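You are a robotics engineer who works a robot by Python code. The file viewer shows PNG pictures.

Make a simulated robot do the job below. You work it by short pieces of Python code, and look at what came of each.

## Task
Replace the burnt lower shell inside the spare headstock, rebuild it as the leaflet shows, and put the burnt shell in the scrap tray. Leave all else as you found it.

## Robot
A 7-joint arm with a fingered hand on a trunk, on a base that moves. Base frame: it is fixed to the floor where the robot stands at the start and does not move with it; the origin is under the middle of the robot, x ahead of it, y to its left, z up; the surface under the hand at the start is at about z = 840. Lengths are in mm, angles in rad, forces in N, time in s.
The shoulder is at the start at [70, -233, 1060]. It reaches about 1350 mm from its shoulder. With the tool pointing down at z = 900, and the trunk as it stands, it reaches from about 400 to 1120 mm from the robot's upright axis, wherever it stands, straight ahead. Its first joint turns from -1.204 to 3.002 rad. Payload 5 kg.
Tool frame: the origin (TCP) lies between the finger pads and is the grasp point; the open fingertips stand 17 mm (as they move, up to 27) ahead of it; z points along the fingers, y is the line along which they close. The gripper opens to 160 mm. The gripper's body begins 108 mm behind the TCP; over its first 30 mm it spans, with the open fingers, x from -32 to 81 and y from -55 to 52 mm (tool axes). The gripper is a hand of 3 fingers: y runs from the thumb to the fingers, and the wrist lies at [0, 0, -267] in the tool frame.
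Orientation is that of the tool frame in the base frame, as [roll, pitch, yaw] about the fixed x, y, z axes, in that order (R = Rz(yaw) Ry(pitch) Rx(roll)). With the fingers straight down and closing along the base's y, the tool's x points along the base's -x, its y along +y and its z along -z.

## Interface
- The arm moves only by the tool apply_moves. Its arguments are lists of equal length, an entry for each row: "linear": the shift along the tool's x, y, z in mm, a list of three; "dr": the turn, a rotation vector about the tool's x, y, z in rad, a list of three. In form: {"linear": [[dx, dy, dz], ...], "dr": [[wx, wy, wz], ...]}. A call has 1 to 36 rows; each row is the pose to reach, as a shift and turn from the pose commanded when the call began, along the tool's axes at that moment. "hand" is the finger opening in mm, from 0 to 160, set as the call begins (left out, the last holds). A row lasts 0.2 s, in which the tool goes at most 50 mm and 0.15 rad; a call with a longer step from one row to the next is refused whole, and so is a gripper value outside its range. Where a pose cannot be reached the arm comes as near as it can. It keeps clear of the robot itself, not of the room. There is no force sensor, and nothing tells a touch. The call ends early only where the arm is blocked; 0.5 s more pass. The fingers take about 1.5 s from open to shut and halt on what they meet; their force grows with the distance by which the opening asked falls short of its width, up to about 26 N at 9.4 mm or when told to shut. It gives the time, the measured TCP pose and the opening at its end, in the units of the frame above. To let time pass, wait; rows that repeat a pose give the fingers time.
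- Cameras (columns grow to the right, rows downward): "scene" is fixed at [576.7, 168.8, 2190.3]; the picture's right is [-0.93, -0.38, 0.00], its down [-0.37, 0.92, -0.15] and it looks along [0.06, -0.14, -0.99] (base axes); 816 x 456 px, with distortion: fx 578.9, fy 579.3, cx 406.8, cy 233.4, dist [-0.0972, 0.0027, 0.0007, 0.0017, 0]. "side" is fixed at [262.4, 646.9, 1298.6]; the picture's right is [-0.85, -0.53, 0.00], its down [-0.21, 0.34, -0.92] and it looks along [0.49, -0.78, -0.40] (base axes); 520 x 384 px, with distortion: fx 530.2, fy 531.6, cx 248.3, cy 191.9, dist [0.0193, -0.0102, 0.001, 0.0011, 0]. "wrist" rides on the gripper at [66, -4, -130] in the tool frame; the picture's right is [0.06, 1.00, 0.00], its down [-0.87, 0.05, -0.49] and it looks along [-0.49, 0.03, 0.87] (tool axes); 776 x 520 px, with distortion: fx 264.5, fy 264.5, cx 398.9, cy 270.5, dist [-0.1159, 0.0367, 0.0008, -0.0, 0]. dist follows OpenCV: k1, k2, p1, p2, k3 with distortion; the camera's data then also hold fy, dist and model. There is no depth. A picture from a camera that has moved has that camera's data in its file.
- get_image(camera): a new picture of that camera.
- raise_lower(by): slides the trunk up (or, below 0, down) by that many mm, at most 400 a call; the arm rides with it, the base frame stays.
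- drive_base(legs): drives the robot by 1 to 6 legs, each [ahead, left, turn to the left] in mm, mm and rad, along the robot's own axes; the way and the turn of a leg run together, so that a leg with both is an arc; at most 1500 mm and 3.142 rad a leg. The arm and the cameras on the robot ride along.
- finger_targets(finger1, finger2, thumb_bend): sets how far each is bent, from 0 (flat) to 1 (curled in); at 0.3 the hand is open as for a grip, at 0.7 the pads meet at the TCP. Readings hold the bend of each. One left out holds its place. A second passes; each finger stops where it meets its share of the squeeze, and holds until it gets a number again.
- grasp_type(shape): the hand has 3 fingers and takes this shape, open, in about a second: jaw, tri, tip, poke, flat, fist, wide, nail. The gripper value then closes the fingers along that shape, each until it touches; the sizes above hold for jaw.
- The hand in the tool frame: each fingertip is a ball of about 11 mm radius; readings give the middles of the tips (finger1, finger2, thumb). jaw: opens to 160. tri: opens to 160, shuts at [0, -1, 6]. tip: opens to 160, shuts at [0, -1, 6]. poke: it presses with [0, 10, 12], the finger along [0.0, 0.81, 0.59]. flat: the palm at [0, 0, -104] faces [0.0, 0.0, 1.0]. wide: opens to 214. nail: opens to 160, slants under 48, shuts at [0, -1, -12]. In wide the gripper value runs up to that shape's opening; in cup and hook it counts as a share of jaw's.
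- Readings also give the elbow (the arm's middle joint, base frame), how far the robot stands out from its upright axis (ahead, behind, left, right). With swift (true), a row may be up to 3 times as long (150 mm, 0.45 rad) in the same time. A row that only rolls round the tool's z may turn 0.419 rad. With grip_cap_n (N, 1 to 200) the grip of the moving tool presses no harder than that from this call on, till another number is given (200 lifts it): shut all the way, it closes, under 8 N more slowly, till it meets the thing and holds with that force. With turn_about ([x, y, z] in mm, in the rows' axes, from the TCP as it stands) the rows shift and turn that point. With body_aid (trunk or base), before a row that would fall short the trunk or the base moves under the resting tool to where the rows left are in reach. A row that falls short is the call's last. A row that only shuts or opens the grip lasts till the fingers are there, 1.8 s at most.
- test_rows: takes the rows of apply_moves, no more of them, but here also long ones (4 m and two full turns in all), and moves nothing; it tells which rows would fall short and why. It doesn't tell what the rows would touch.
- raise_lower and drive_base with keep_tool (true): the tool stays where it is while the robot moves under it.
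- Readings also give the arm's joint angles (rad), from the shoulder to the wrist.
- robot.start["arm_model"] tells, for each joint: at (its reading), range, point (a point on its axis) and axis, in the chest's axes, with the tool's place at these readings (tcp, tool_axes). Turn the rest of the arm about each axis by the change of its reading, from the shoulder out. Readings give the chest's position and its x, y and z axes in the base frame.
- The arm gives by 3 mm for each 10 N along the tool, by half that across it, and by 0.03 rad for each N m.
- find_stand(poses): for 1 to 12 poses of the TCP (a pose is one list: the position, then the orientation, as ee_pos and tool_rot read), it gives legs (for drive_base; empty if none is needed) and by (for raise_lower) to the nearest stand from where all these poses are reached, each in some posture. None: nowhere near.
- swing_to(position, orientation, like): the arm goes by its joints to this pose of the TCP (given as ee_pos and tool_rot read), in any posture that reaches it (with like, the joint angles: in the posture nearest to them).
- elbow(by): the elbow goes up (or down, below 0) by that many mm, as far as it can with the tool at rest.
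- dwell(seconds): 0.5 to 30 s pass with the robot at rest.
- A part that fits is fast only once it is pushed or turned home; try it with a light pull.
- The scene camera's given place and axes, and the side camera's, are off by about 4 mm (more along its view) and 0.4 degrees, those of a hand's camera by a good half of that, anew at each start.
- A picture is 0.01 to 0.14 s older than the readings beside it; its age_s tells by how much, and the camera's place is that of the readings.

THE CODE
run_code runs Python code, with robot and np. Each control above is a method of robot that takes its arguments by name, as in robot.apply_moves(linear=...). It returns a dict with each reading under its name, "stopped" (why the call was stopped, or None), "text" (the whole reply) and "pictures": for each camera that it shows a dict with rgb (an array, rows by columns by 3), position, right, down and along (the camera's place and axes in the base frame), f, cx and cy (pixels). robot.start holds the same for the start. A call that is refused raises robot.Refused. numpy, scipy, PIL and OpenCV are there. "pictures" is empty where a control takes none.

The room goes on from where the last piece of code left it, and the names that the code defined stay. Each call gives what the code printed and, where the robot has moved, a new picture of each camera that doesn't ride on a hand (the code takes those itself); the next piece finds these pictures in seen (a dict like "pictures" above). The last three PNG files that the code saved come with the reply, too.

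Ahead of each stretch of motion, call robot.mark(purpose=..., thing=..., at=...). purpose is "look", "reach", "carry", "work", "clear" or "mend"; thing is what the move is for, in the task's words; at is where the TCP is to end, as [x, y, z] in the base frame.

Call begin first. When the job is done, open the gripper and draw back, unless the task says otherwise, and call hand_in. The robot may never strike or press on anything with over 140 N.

Request:
begin()

```text
The code runs in /workdir/runs/start0.
t: 0.0
ee_pos: [800.5, -7.1, 1082.7]
tool_rot: [-3.141, -0.002, 3.142]
opening: 160.1
shape: jaw
bend: [0.3, 0.3, 0.3]
fingertips: [[15.2, 89.9, 7.3], [-14.7, 90.0, 6.6], [-0.2, -91.9, 5.0]]
joint angles: [2.325, 0.209, -2.014, 1.417, -1.461, 0.759, 1.08]
elbow: [485.4, -318.6, 1427.7]
trunk travel left (down, up): [-450.0, 490.0]
robot x, y, heading: [-2.9, -6.1, -0.002]
stands out: [866.0, 280.0, 280.0, 415.0]
chest position: [4.5, -2.6, 1059.3]
chest axes: [[1.0, 0.0, -0.0047], [0.0, 1.0, 0.0021], [0.0047, -0.0021, 1.0]]
at 0 s; pictures: scene, side
```

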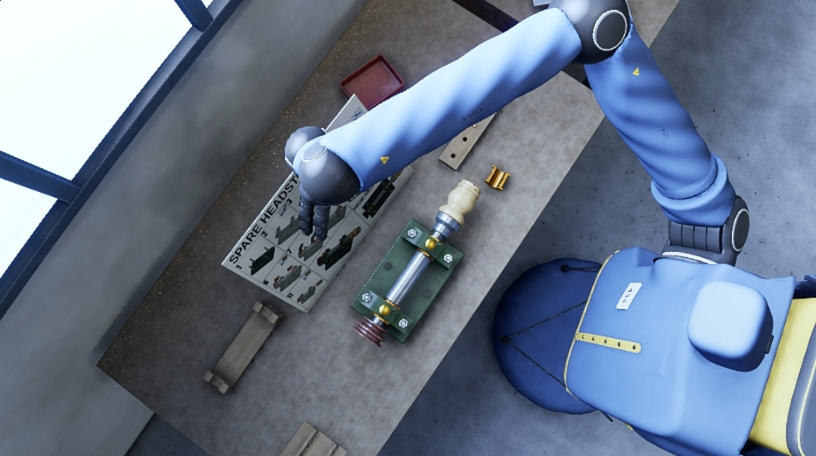

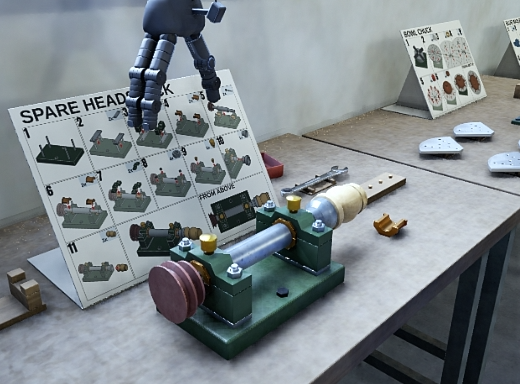

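```python
from PIL import Image
import cv2, json
print(robot.start.keys())
print({k:v for k,v in robot.start.items() if k not in('pictures',)})
def save(img,name,s=1,crop=None):
    a=img
    if crop is not None:
        x0,y0,x1,y1=crop; a=a[y0:y1,x0:x1]
    if s!=1: a=cv2.resize(a,None,fx=s,fy=s,interpolation=cv2.INTER_CUBIC)
    Image.fromarray(a).save(name)
w=robot.get_image(camera='wrist')
print(w.keys())
P=w['pictures']['wrist']
print({k:v for k,v in P.items() if k!='rgb'})
save(P['rgb'],'w0.png',2)
S=robot.start['pictures']
print({k:v for k,v in S['scene'].items() if k!='rgb'})
save(S['scene']['rgb'],'sc0.png',3,(180,30,600,456))
save(S['side']['rgb'],'si0.png',3)
```

```text
dict_keys(['stopped', 'text', 't', 'ee_pos', 'tool_rot', 'opening', 'shape', 'bend', 'fingertips', 'joint angles', 'elbow', 'trunk travel left (down, up)', 'robot x, y, heading', 'stands out', 'chest position', 'chest axes', 'pictures', 'arm_model'])
{'stopped': None, 'text': 't: 0.0\nee_pos: [800.5, -7.1, 1082.7]\ntool_rot: [-3.141, -0.002, 3.142]\nopening: 160.1\nshape: jaw\nbend: [0.3, 0.3, 0.3]\nfingertips: [[15.2, 89.9, 7.3], [-14.7, 90.0, 6.6], [-0.2, -91.9, 5.0]]\njoint angles: [2.325, 0.209, -2.014, 1.417, -1.461, 0.759, 1.08]\nelbow: [485.4, -318.6, 1427.7]\ntrunk travel left (down, up): [-450.0, 490.0]\nrobot x, y, heading: [-2.9, -6.1, -0.002]\nstands out: [866.0, 280.0, 280.0, 415.0]\nchest position: [4.5, -2.6, 1059.3]\nchest axes: [[1.0, 0.0, -0.0047], [0.0, 1.0, 0.0021], [0.0047, -0.0021, 1.0]]', 't': 0.0, 'ee_pos': [800.5, -7.1, 1082.7], 'tool_rot': [-3.141, -0.002, 3.142], 'opening': 160.1, 'shape': 'jaw', 'bend': [0.3, 0.3, 0.3], 'fingertips': [[15.2, 89.9, 7.3], [-14.7, 90.0, 6.6], [-0.2, -91.9, 5.0]], 'joint angles': [2.325, 0.209, -2.014, 1.417, -1.461, 0.759, 1.08], 'elbow':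 [485.4, -318.6, 1427.7], 'trunk travel left (down, up)': [-450.0, 490.0], 'robot x, y, heading': [-2.9, -6.1, -0.002], 'stands out': [866.0, 280.0, 280.0, 415.0], 'chest position': [4.5, -2.6, 1059.3], 'chest axes': [[1.0, 0.0, -0.0047], [0.0, 1.0, 0.0021], [0.0047, -0.0021, 1.0]], 'arm_model': {'at': [2.32548, 0.20909, -2.01463, 1.41668, -1.46067, 0.75835, 1.08071], 'range': [[-1.15192, 2.96706], [-0.40143, 2.56563], [-2.56563, 2.56563], [0.03491, 2.51327], [-1.46608, 1.46608], [-2.00713, 2.00713], [-3.00197, 3.00197]], 'point': [[65.0, -143.0, 1.2], [65.0, -230.9, 1.3], [184.6, -265.7, 114.9], [479.7, -313.4, 372.9], [730.8, 30.5, 365.7], [788.5, -0.3, 297.9], [788.9, -0.5, 242.9]], 'axis': [[0.0, -1.0, 0.0021], [0.6885, -0.0016, -0.7252], [0.7094, -0.2061, 0.6739], [-0.5572, 0.4215, 0.7155], [0.6348, -0.3393, 0.6942], [0.4709, 0.8822, 0.0006], [0.0082, -0.0037, -1.0]], 'slides': [False, False, False, False, False, False, False], 'tcp': [790.7, -1.3, 31.2], 'tool_axes': [[-1.0, 0.0002, -0.0082], [0.0003, 1.0, -0.0037], [0.0082, -0.0037, -1.0]]}}
dict_keys(['stopped', 'text', 'taken', 'pictures'])
{'position': array([ 736.2,   -9.2, 1213.1]), 'right': array([-6.290e-02,  9.981e-01,  8.000e-04]), 'down': array([0.8698, 0.0544, 0.4903]), 'along': array([ 0.4894,  0.0315, -0.8716]), 'f': 264.5, 'cx': 398.9, 'cy': 270.5, 'fy': 264.5, 'dist': array([-0.1159,  0.0367,  0.0008, -0.    ,  0.    ]), 'model': 'radial', 'age_s': 0.128}
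{'position': array([ 576.7,  168.8, 2190.3]), 'right': array([-0.9256, -0.3786,  0.    ]), 'down': array([-0.3745,  0.9156, -0.1464]), 'along': array([ 0.0554, -0.1355, -0.9892]), 'f': 578.9, 'cx': 406.8, 'cy': 233.4, 'fy': 579.3, 'dist': array([-0.0972,  0.0027,  0.0007,  0.0017,  0.    ]), 'model': 'radial', 'age_s': 0.131}
at 0 s; pictures: w0.png, sc0.png, si0.png
```

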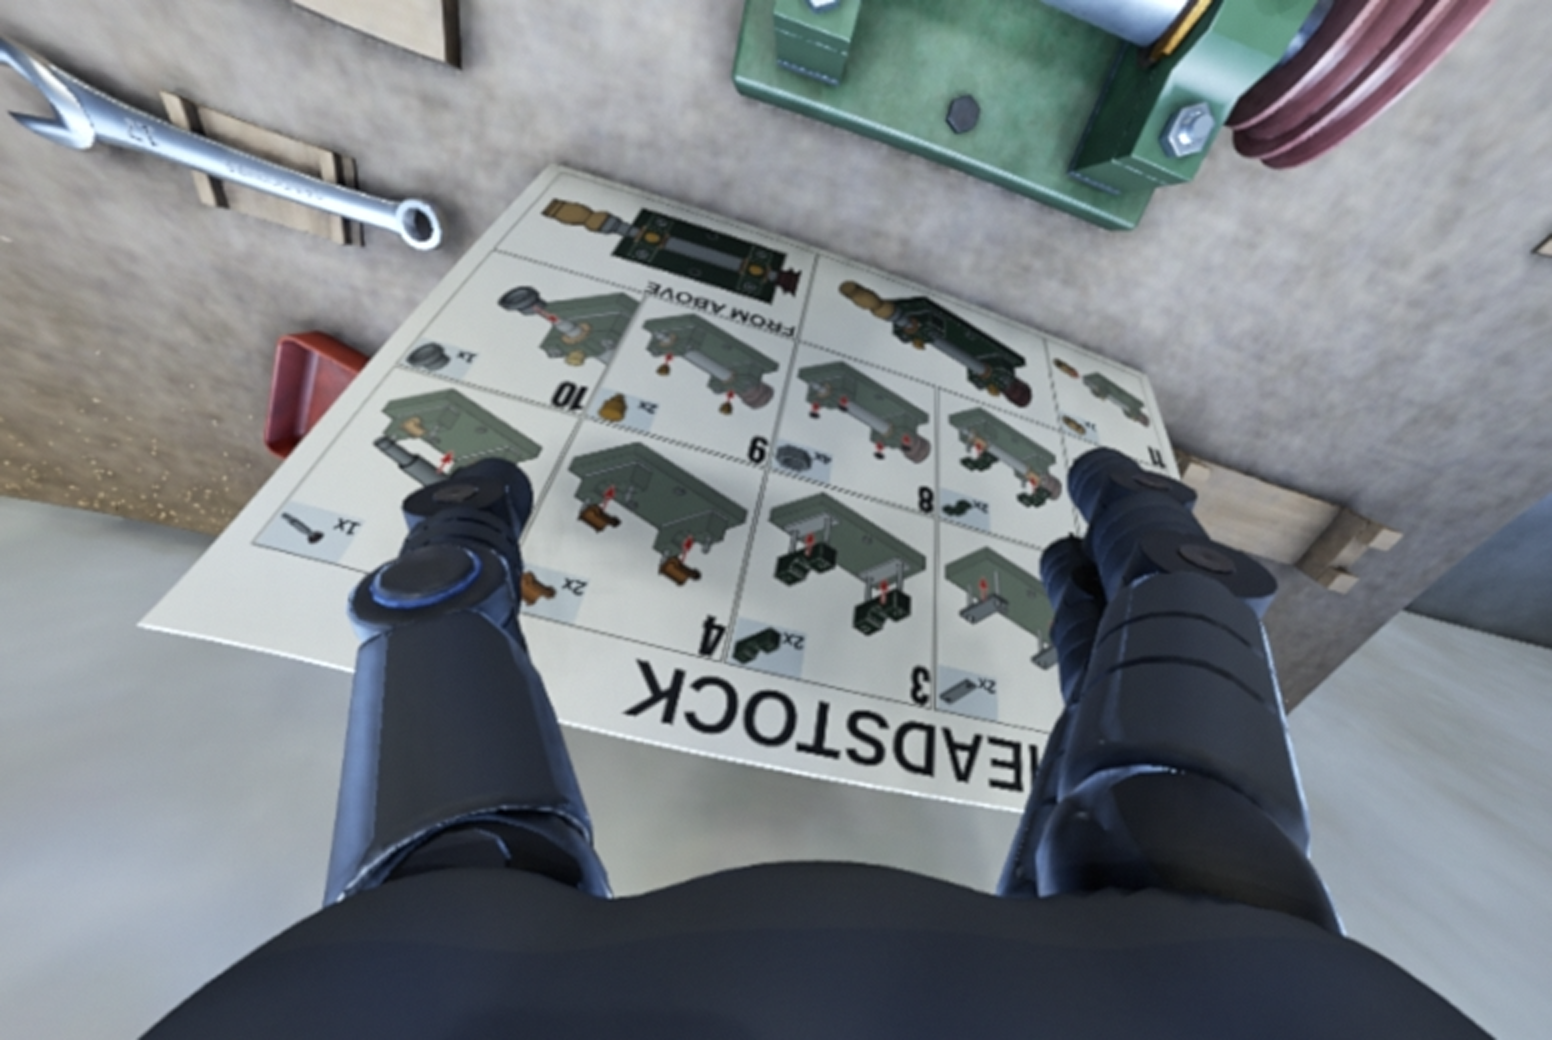

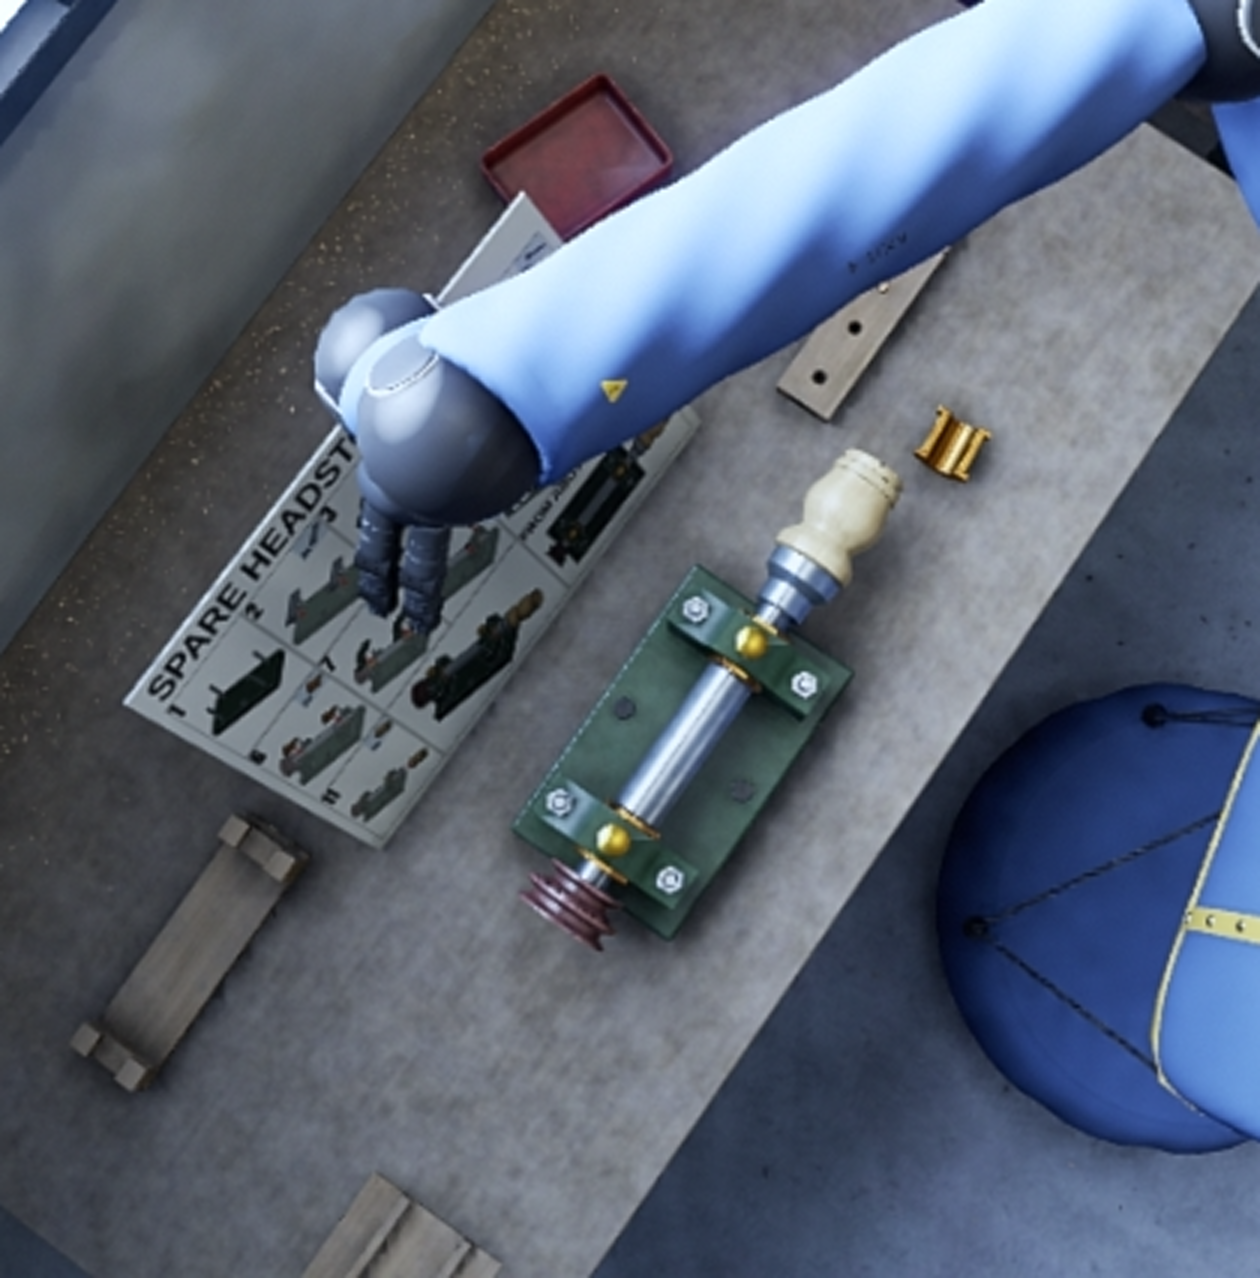

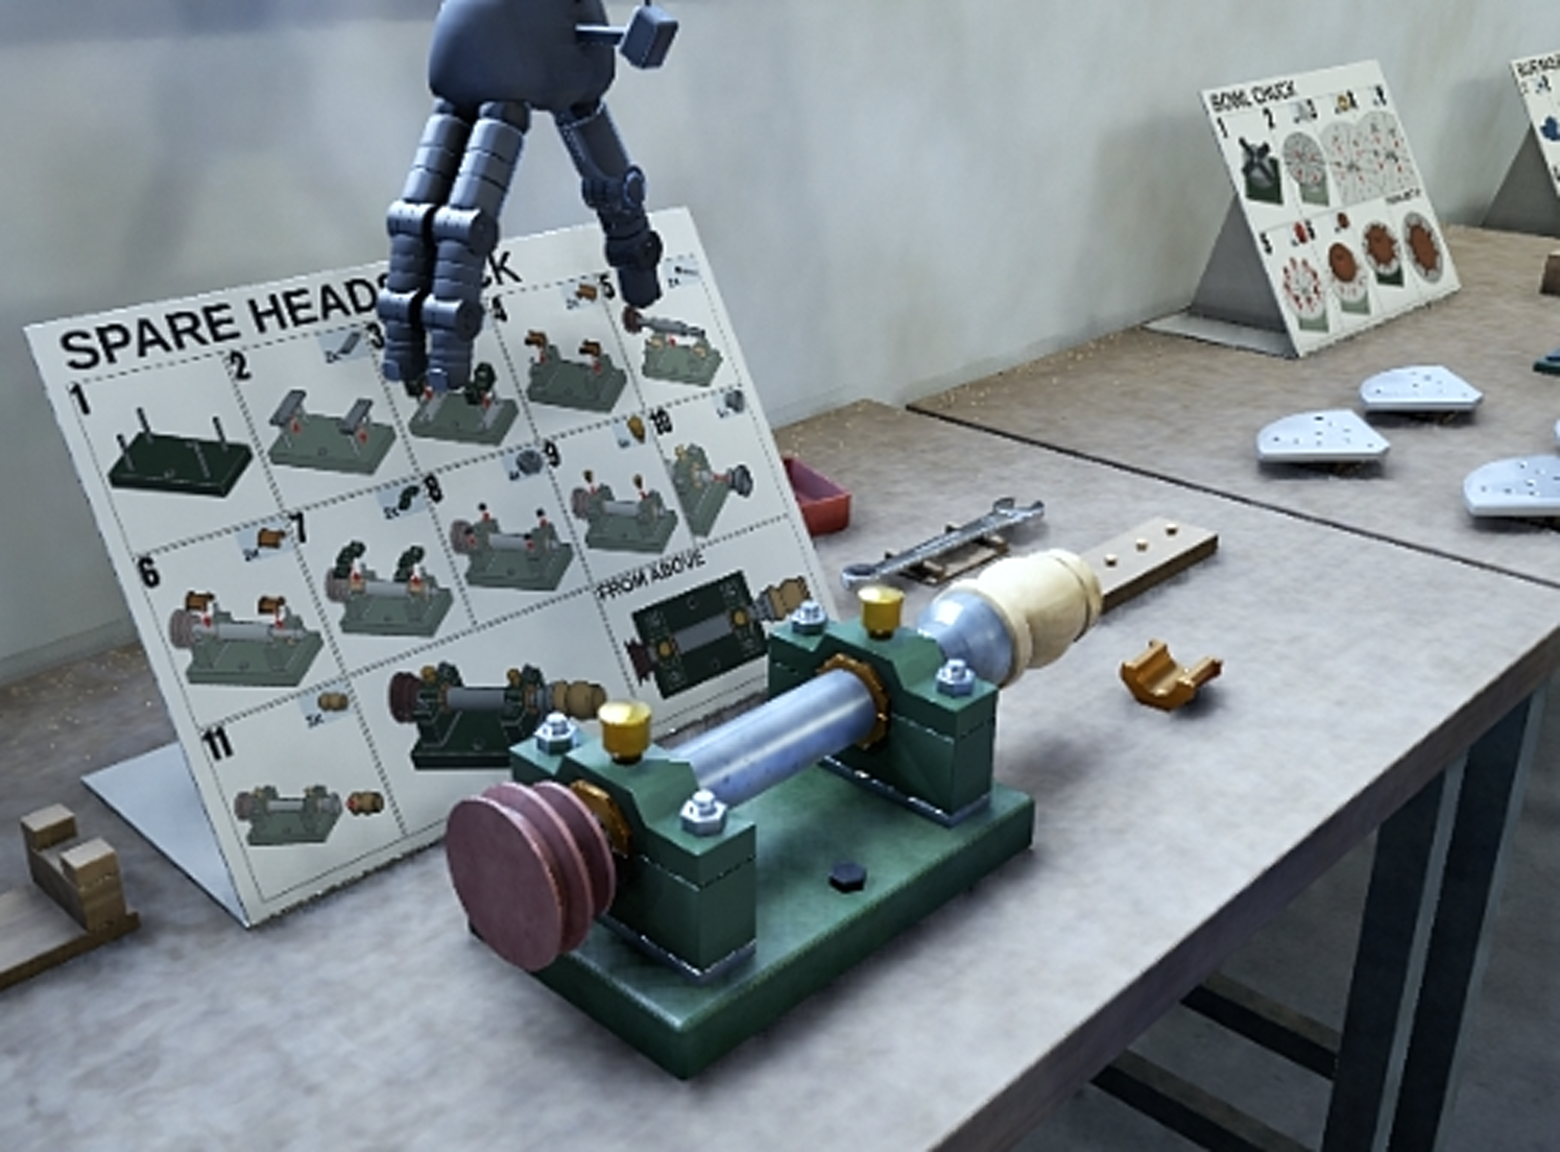

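```python
from scipy.spatial.transform import Rotation as Rot
def KD(c):
    K=np.array([[c['f'],0,c['cx']],[0,c['fy'],c['cy']],[0,0,1.]]); return K,np.array(c['dist'],float)
def RC(c):
    R=np.array([c['right'],c['down'],c['along']],float)
    u,s,vt=np.linalg.svd(R); return u@vt
def proj(c,pts):
    pts=np.atleast_2d(np.array(pts,float))
    q=(pts-np.array(c['position']))@RC(c).T
    K,D=KD(c)
    x=q[:,0]/q[:,2];y=q[:,1]/q[:,2];r2=x*x+y*y
    k=1+D[0]*r2+D[1]*r2**2+D[4]*r2**3
    xd=x*k+2*D[2]*x*y+D[3]*(r2+2*x*x); yd=y*k+D[2]*(r2+2*y*y)+2*D[3]*x*y
    return np.stack([K[0,0]*xd+K[0,2],K[1,1]*yd+K[1,2]],1)
def ray(c,uv):
    K,D=KD(c)
    n=cv2.undistortPointsIter(np.array([[uv]],float),K,D,None,None,(cv2.TERM_CRITERIA_COUNT|cv2.TERM_CRITERIA_EPS,100,1e-10))[0,0]
    d=RC(c).T@np.array([n[0],n[1],1.]); return np.array(c['position'],float),d/np.linalg.norm(d)
def onz(c,uv,z):
    o,d=ray(c,uv); return o+d*(z-o[2])/d[2]
def tri(*obs):
    A=np.zeros((3,3));b=np.zeros(3);rs=[]
    for c,uv in obs:
        o,d=ray(c,uv);M=np.eye(3)-np.outer(d,d);A+=M;b+=M@o;rs.append((o,M))
    p=np.linalg.solve(A,b); return p,[float(np.linalg.norm(M@(p-o))) for o,M in rs]
def plane_img(c,o,ex,ey,w,h,res):
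    # o top-left, ex right, ey down ; res mm/px
    xs=np.arange(int(w/res))*res; ys=np.arange(int(h/res))*res
    X,Y=np.meshgrid(xs,ys)
    p=np.array(o)+X[...,None]*np.array(ex)+Y[...,None]*np.array(ey)
    uv=proj(c,p.reshape(-1,3)).reshape(X.shape+(2,)).astype(np.float32)
    return cv2.remap(c['rgb'],uv[...,0],uv[...,1],cv2.INTER_CUBIC)
np.set_printoptions(precision=2,suppress=True,linewidth=150)
SC0=S['scene'];SI0=S['side'];W0=P
def sc(x,y): return (180+(x+.5)/3-.5,30+(y+.5)/3-.5)
def s3(x,y): return ((x+.5)/3-.5,(y+.5)/3-.5)
def s2(x,y): return ((x+.5)/2-.5,(y+.5)/2-.5)
for n,a,b in [('nut pulley near',(670,880),(704,800)),('nut pulley far',(559,802),(556,722)),('nut chuck near',(804,684),(956,666)),('nut chuck far',(695,609),(809,608)),
  ('oil pulley',(613,839),(624,712)),('oil chuck',(751,641),(881,594)),('bolt near',(741,790),(847,873)),('leaf BL',(383,848),(248,926)),('leaf TL',(124,703),(24,328)),('leaf TR',(523,191),(688,207)),('shell',(953,443),(1170,680))]:
    print(n,tri((SC0,sc(*a)),(SI0,s3(*b))))
print(tri((SC0,sc(523,191)),(SI0,s3(688,207)),(W0,s2(138,626))))
print(tri((SC0,sc(559,802)),(SI0,s3(556,722)),(W0,s2(1190,124))))
TL=tri((SC0,sc(124,703)),(SI0,s3(24,328)))[0];TR=tri((SC0,sc(523,191)),(SI0,s3(688,207)),(W0,s2(138,626)))[0];BL=tri((SC0,sc(383,848)),(SI0,s3(248,926)))[0]
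ex=(TR-TL);wd=np.linalg.norm(ex);ex/=wd;ey=BL-TL;ht=np.linalg.norm(ey);ey/=ht
print(wd,ht,ex,ey)
save(plane_img(W0,TL,ex,ey,wd,ht,0.22),'lf_w.png')
save(plane_img(SI0,TL,ex,ey,wd,ht,0.22),'lf_s.png')
```

```text
nut pulley near (array([578.81, 178.28, 949.7 ]), [2.610644367658222, 2.610644367658076])
nut pulley far (array([672.93, 157.22, 948.85]), [2.6172829959904025, 2.6172829959905264])
nut chuck near (array([542.26,  13.24, 950.26]), [2.7867410247238067, 2.7867410247239235])
nut chuck far (array([635.57,  -7.56, 949.94]), [2.4720327787371223, 2.472032778737265])
oil pulley (array([626.54, 167.05, 971.87]), [2.2943357712072645, 2.294335771207129])
oil chuck (array([589.2 ,   1.94, 972.68]), [2.3932547362557615, 2.3932547362561354])
bolt near (array([554.62,  96.38, 875.49]), [2.9205701492432015, 2.920570149243087])
leaf BL (array([795.09, 241.97, 843.24]), [0.8302878428143149, 0.8302878428143777])
leaf TL (array([ 941.25,  206.43, 1104.19]), [2.4756696786021175, 2.4756696786020265])
leaf TR (array([ 838.48, -200.72, 1105.52]), [2.276741051039215, 2.276741051039612])
shell (array([ 502.22, -221.58,  850.53]), [1.2602489987030145, 1.2602489987031014])
(array([ 839.23, -200.32, 1103.15]), [1.6790109540197105, 3.869444478176963, 3.300917681836957])
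(array([672.45, 156.02, 947.75]), [3.8391225316650495, 1.5579159397559075, 2.421459380856026])
419.3500405446143 301.1976726660653 [-0.24 -0.97 -0.  ] [-0.49  0.12 -0.87]
at 0 s; pictures: lf_w.png, lf_s.png
```

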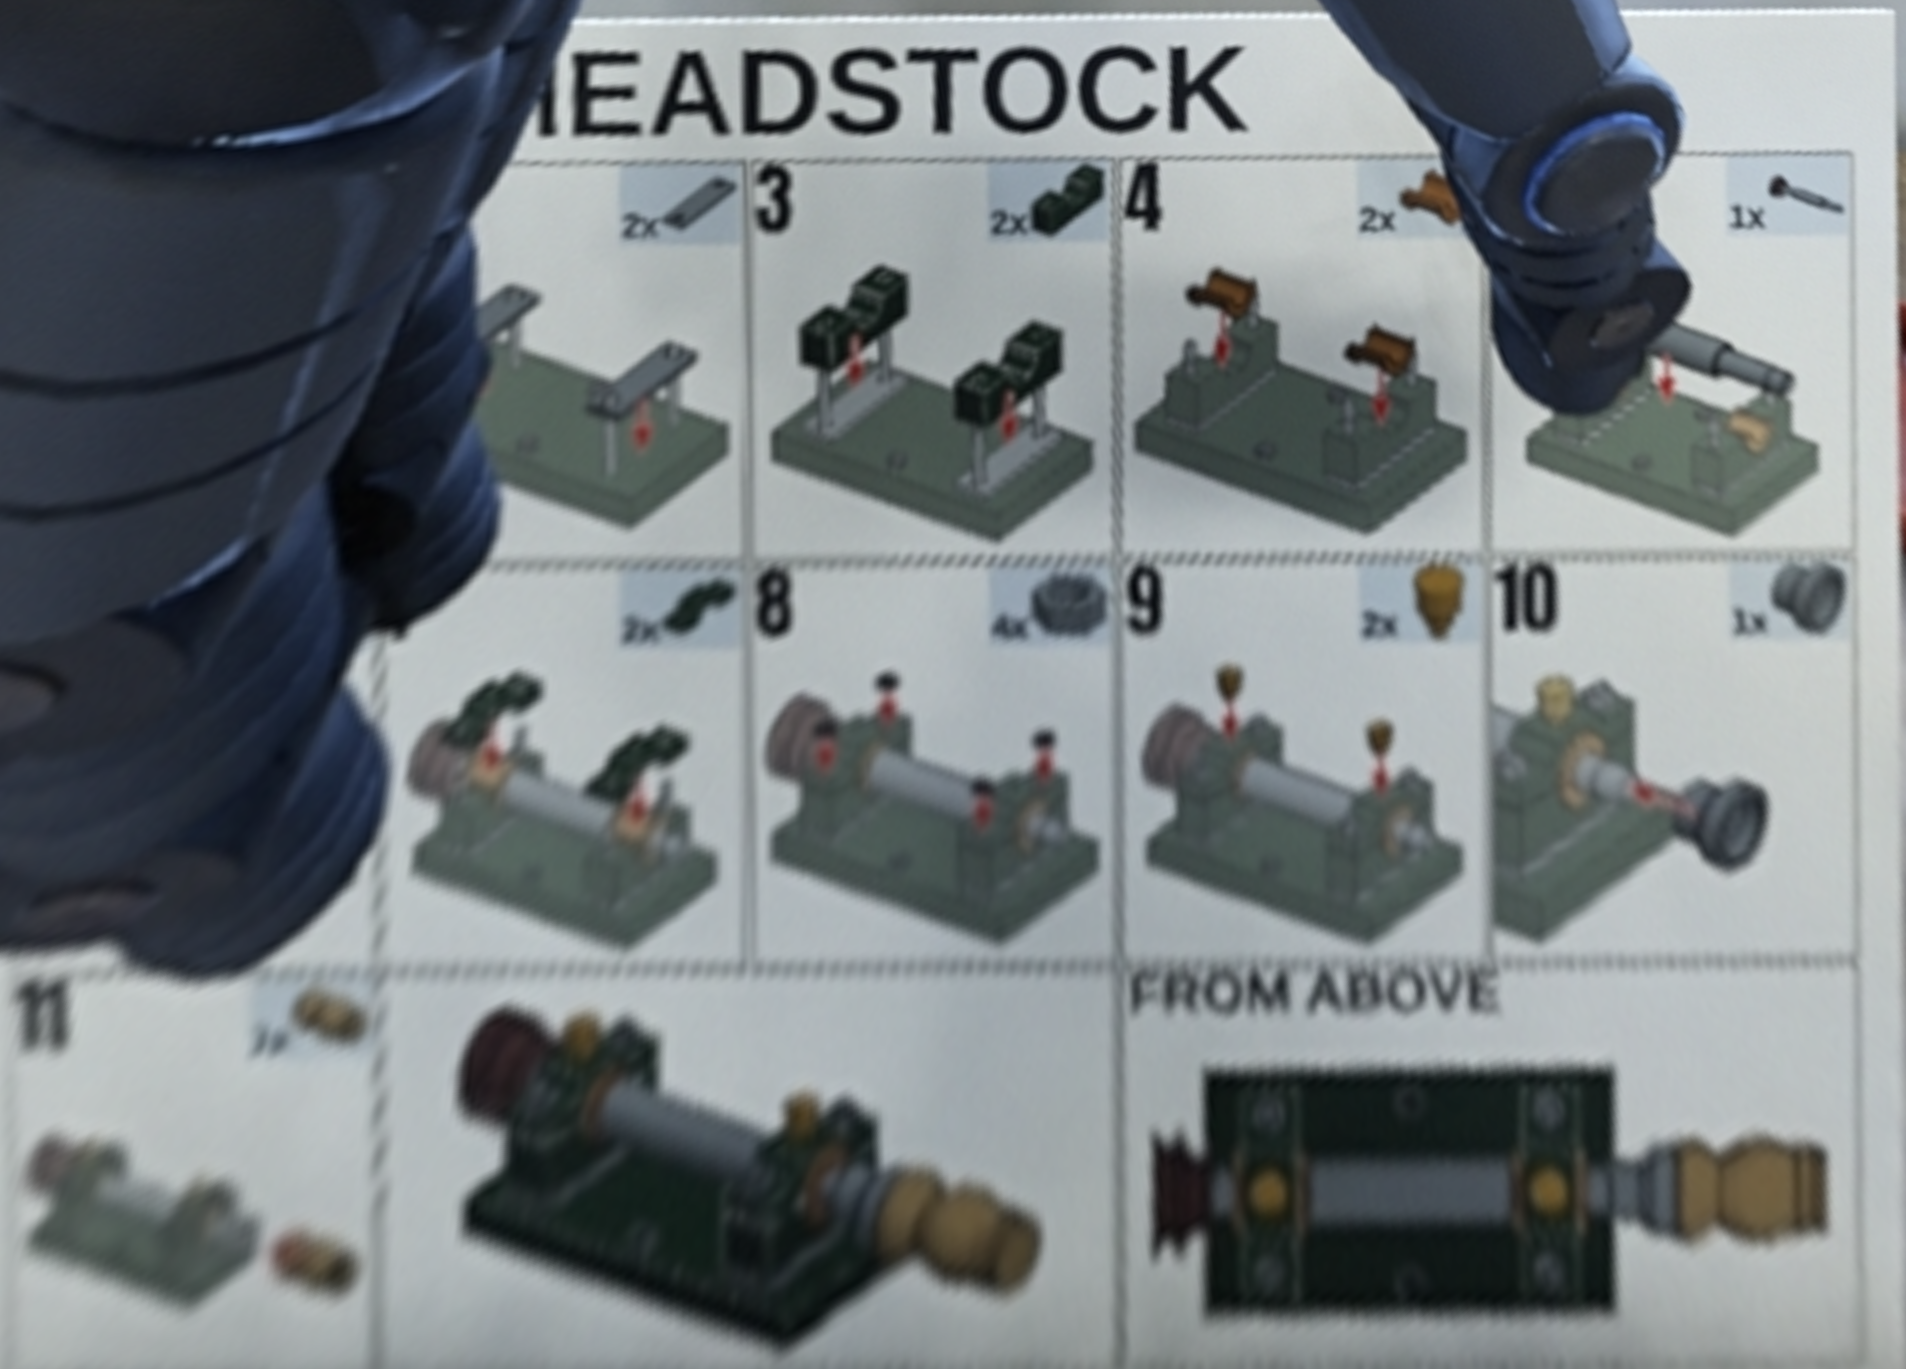

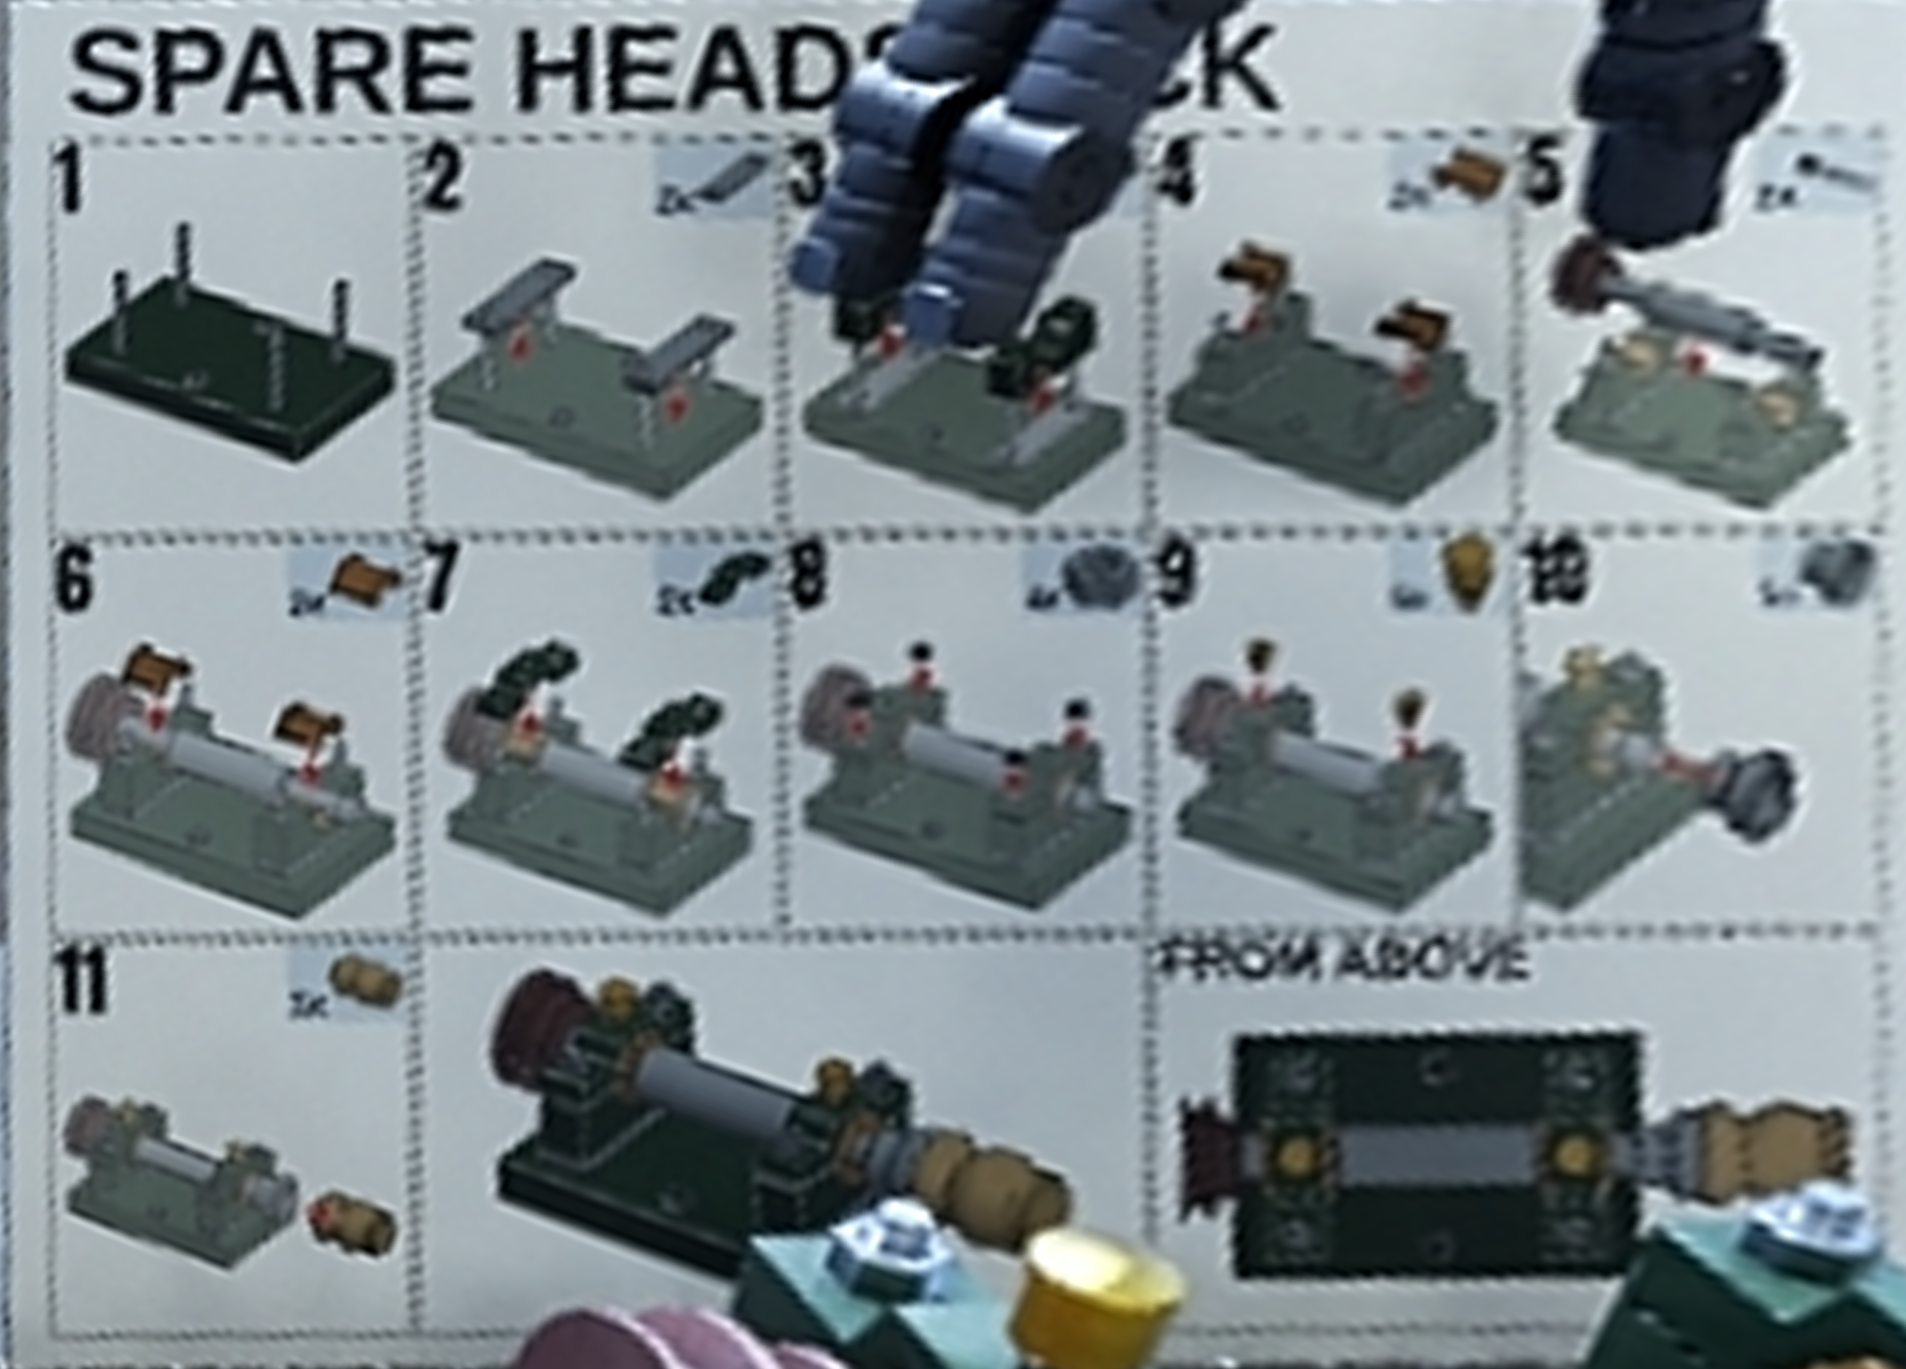

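```python
def topview(c,x0,x1,y0,y1,z,res,grid=50):
    # picture: up = +x, left = +y
    im=plane_img(c,[x1,y1,z],[0,-1,0],[-1,0,0],y1-y0,x1-x0,res).copy()
    if grid:
        for x in np.arange(np.ceil(x0/grid)*grid,x1,grid):
            r=int(round((x1-x)/res)); cv2.line(im,(0,r),(12,r),(255,255,0),1); cv2.putText(im,str(int(x)),(14,r+4),0,0.45,(255,255,0),1)
            for y in np.arange(np.ceil(y0/grid)*grid,y1,grid):
                cc=int(round((y1-y)/res)); cv2.drawMarker(im,(cc,r),(255,255,0),cv2.MARKER_CROSS,5,1)
        for y in np.arange(np.ceil(y0/grid)*grid,y1,grid):
            cc=int(round((y1-y)/res)); cv2.putText(im,str(int(y)),(cc-14,14),0,0.45,(255,255,0),1)
    return im
def avg(cam,n=6):
    ps=[robot.get_image(camera=cam)['pictures'][cam] for i in range(n)]
    c=dict(ps[-1]); c['rgb']=np.mean([p['rgb'].astype(float) for p in ps],0).round().astype(np.uint8); 
    return c
SC0=avg('scene');SI0=avg('side');W0=avg('wrist')
save(topview(SC0,300,1150,-650,750,840,0.75),'top.png')
save(SI0['rgb'],'a.png',8,(260,150,430,250))
save(W0['rgb'],'b.png',6,(0,0,260,140))
```

```text
at 0 s; pictures: top.png, a.png, b.png
```

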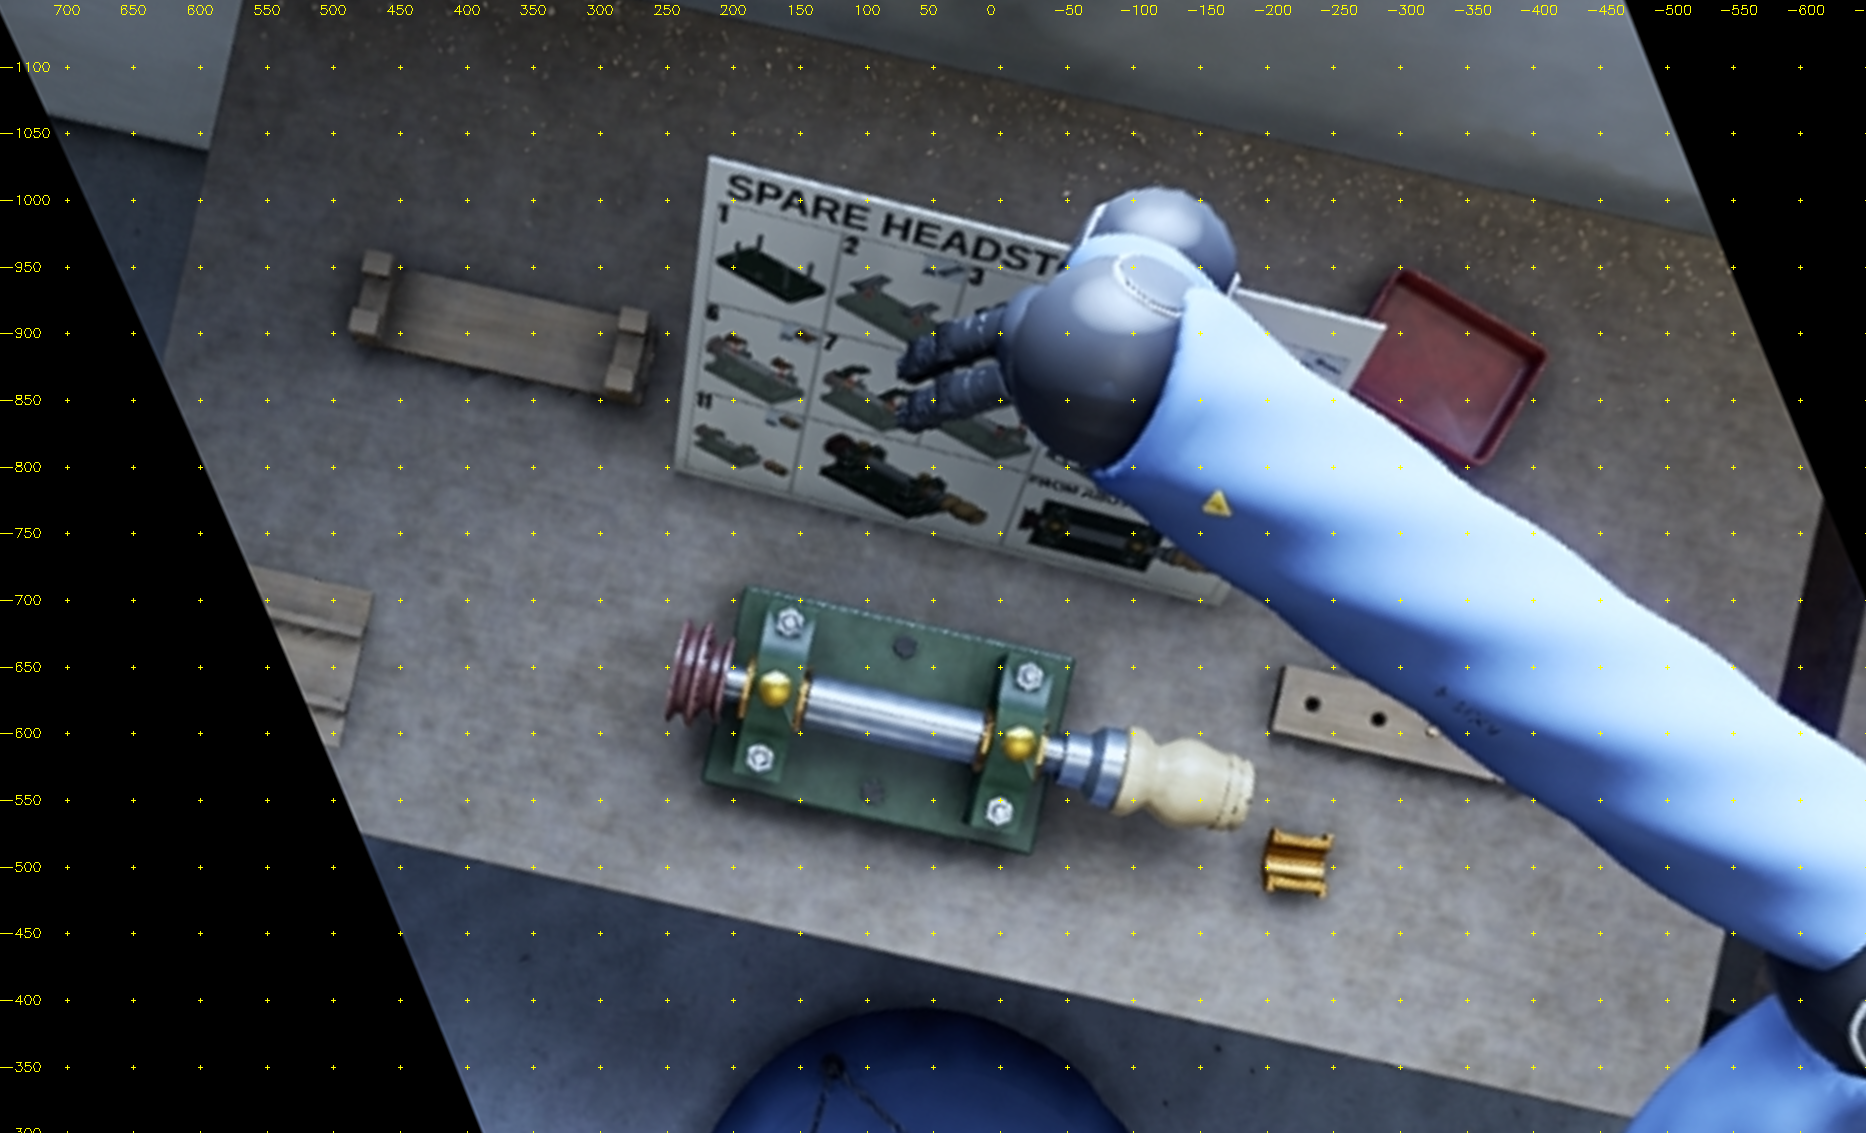

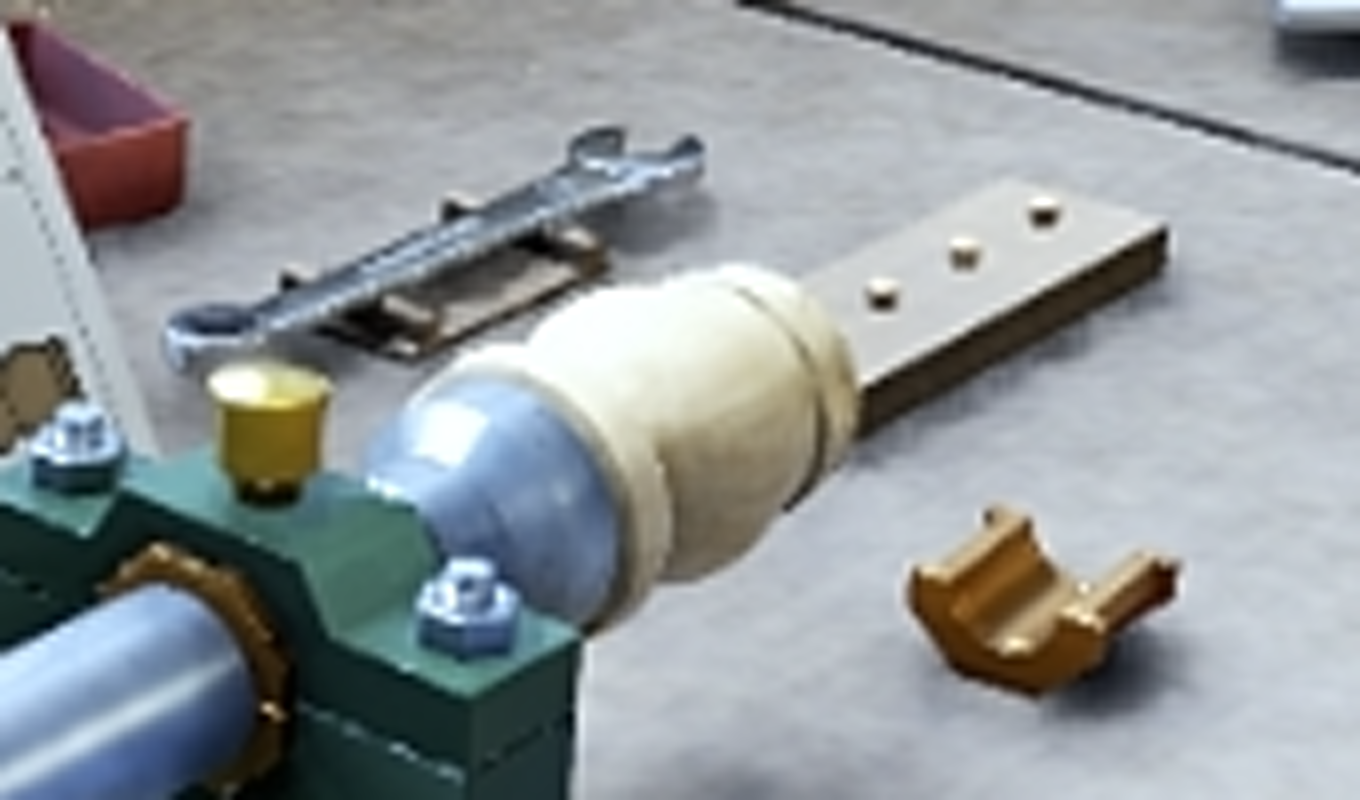

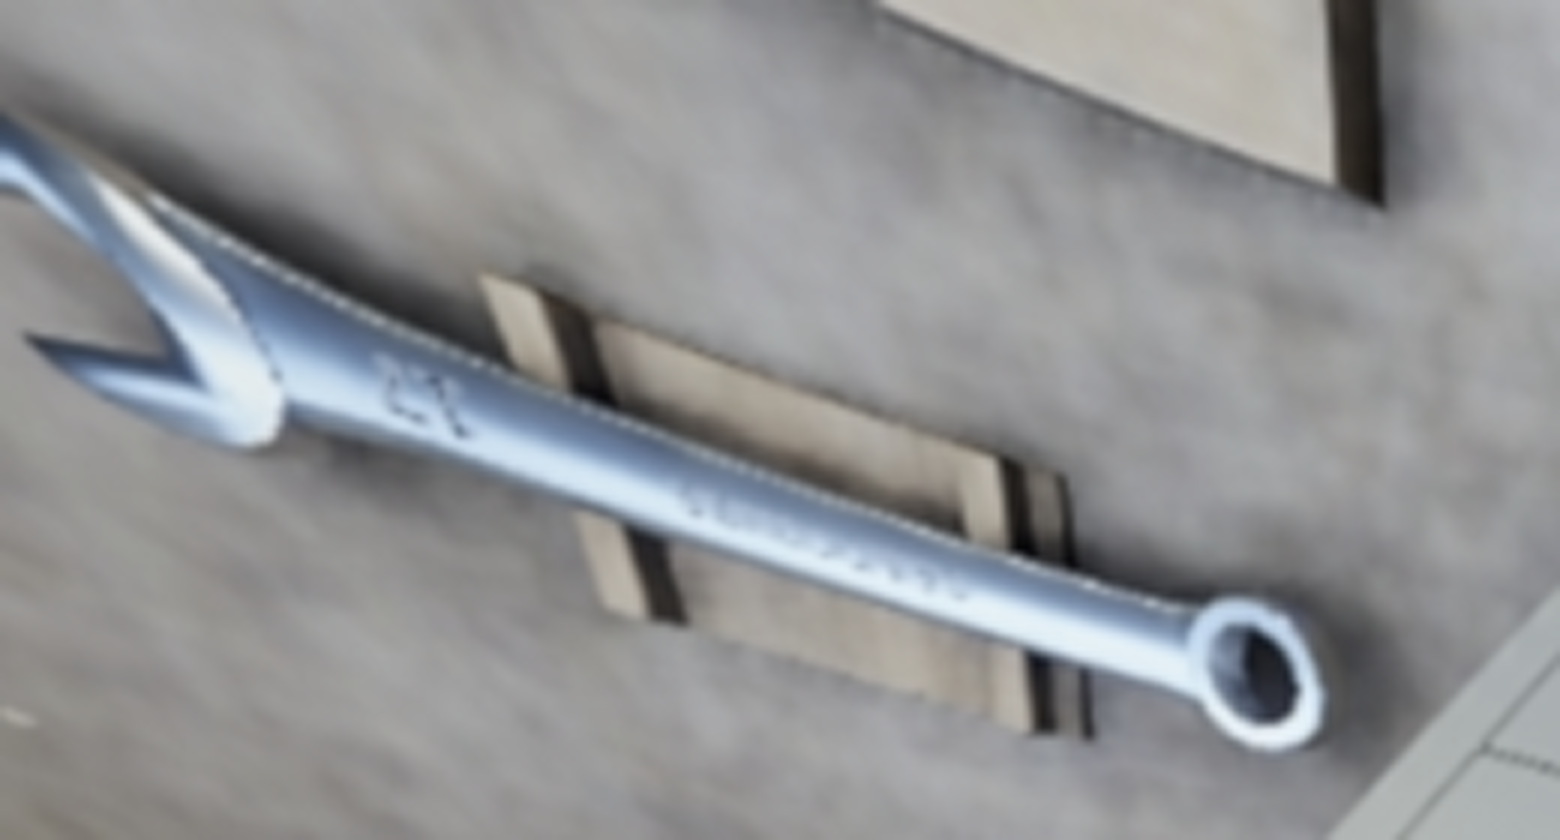

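```python
C0=np.array([607.4,85.3,0]);ang=np.arctan2(164.9,36.9)
U=np.array([np.cos(ang),np.sin(ang),0]);V=np.array([np.sin(ang),-np.cos(ang),0]);Z=np.array([0,0,1.])
def H(u,v,z): return C0+u*U+v*V+z*Z
def gridimg(im,res,x0,y0,sx,sy,step=10):
    im=im.copy();h,w=im.shape[:2]
    xs=[x for x in range(-1000,2000,step) if 0<=(x-x0)*sx/res<w]; ys=[y for y in range(-1000,2000,step) if 0<=(y-y0)*sy/res<h]
    for x in xs:
        c=int(round((x-x0)*sx/res)); cv2.putText(im,str(x),(c-12,14),0,0.45,(255,0,0),1)
        for y in ys: cv2.drawMarker(im,(c,int(round((y-y0)*sy/res))),(255,0,0),cv2.MARKER_CROSS,5,1)
    for y in ys: cv2.putText(im,str(y),(2,int(round((y-y0)*sy/res))+4),0,0.45,(255,0,0),1)
    return im
im=plane_img(SI0,H(-84.5+17,80,1000),-V,-Z,160,150,0.125)
save(gridimg(im,0.125,80,1000,-1,-1),'a.png')
save(SI0['rgb'],'b.png',9,(140,215,270,340))
save(SI0['rgb'],'c.png',9,(115,0,240,140))
```

```text
at 0 s; pictures: a.png, b.png, c.png
```

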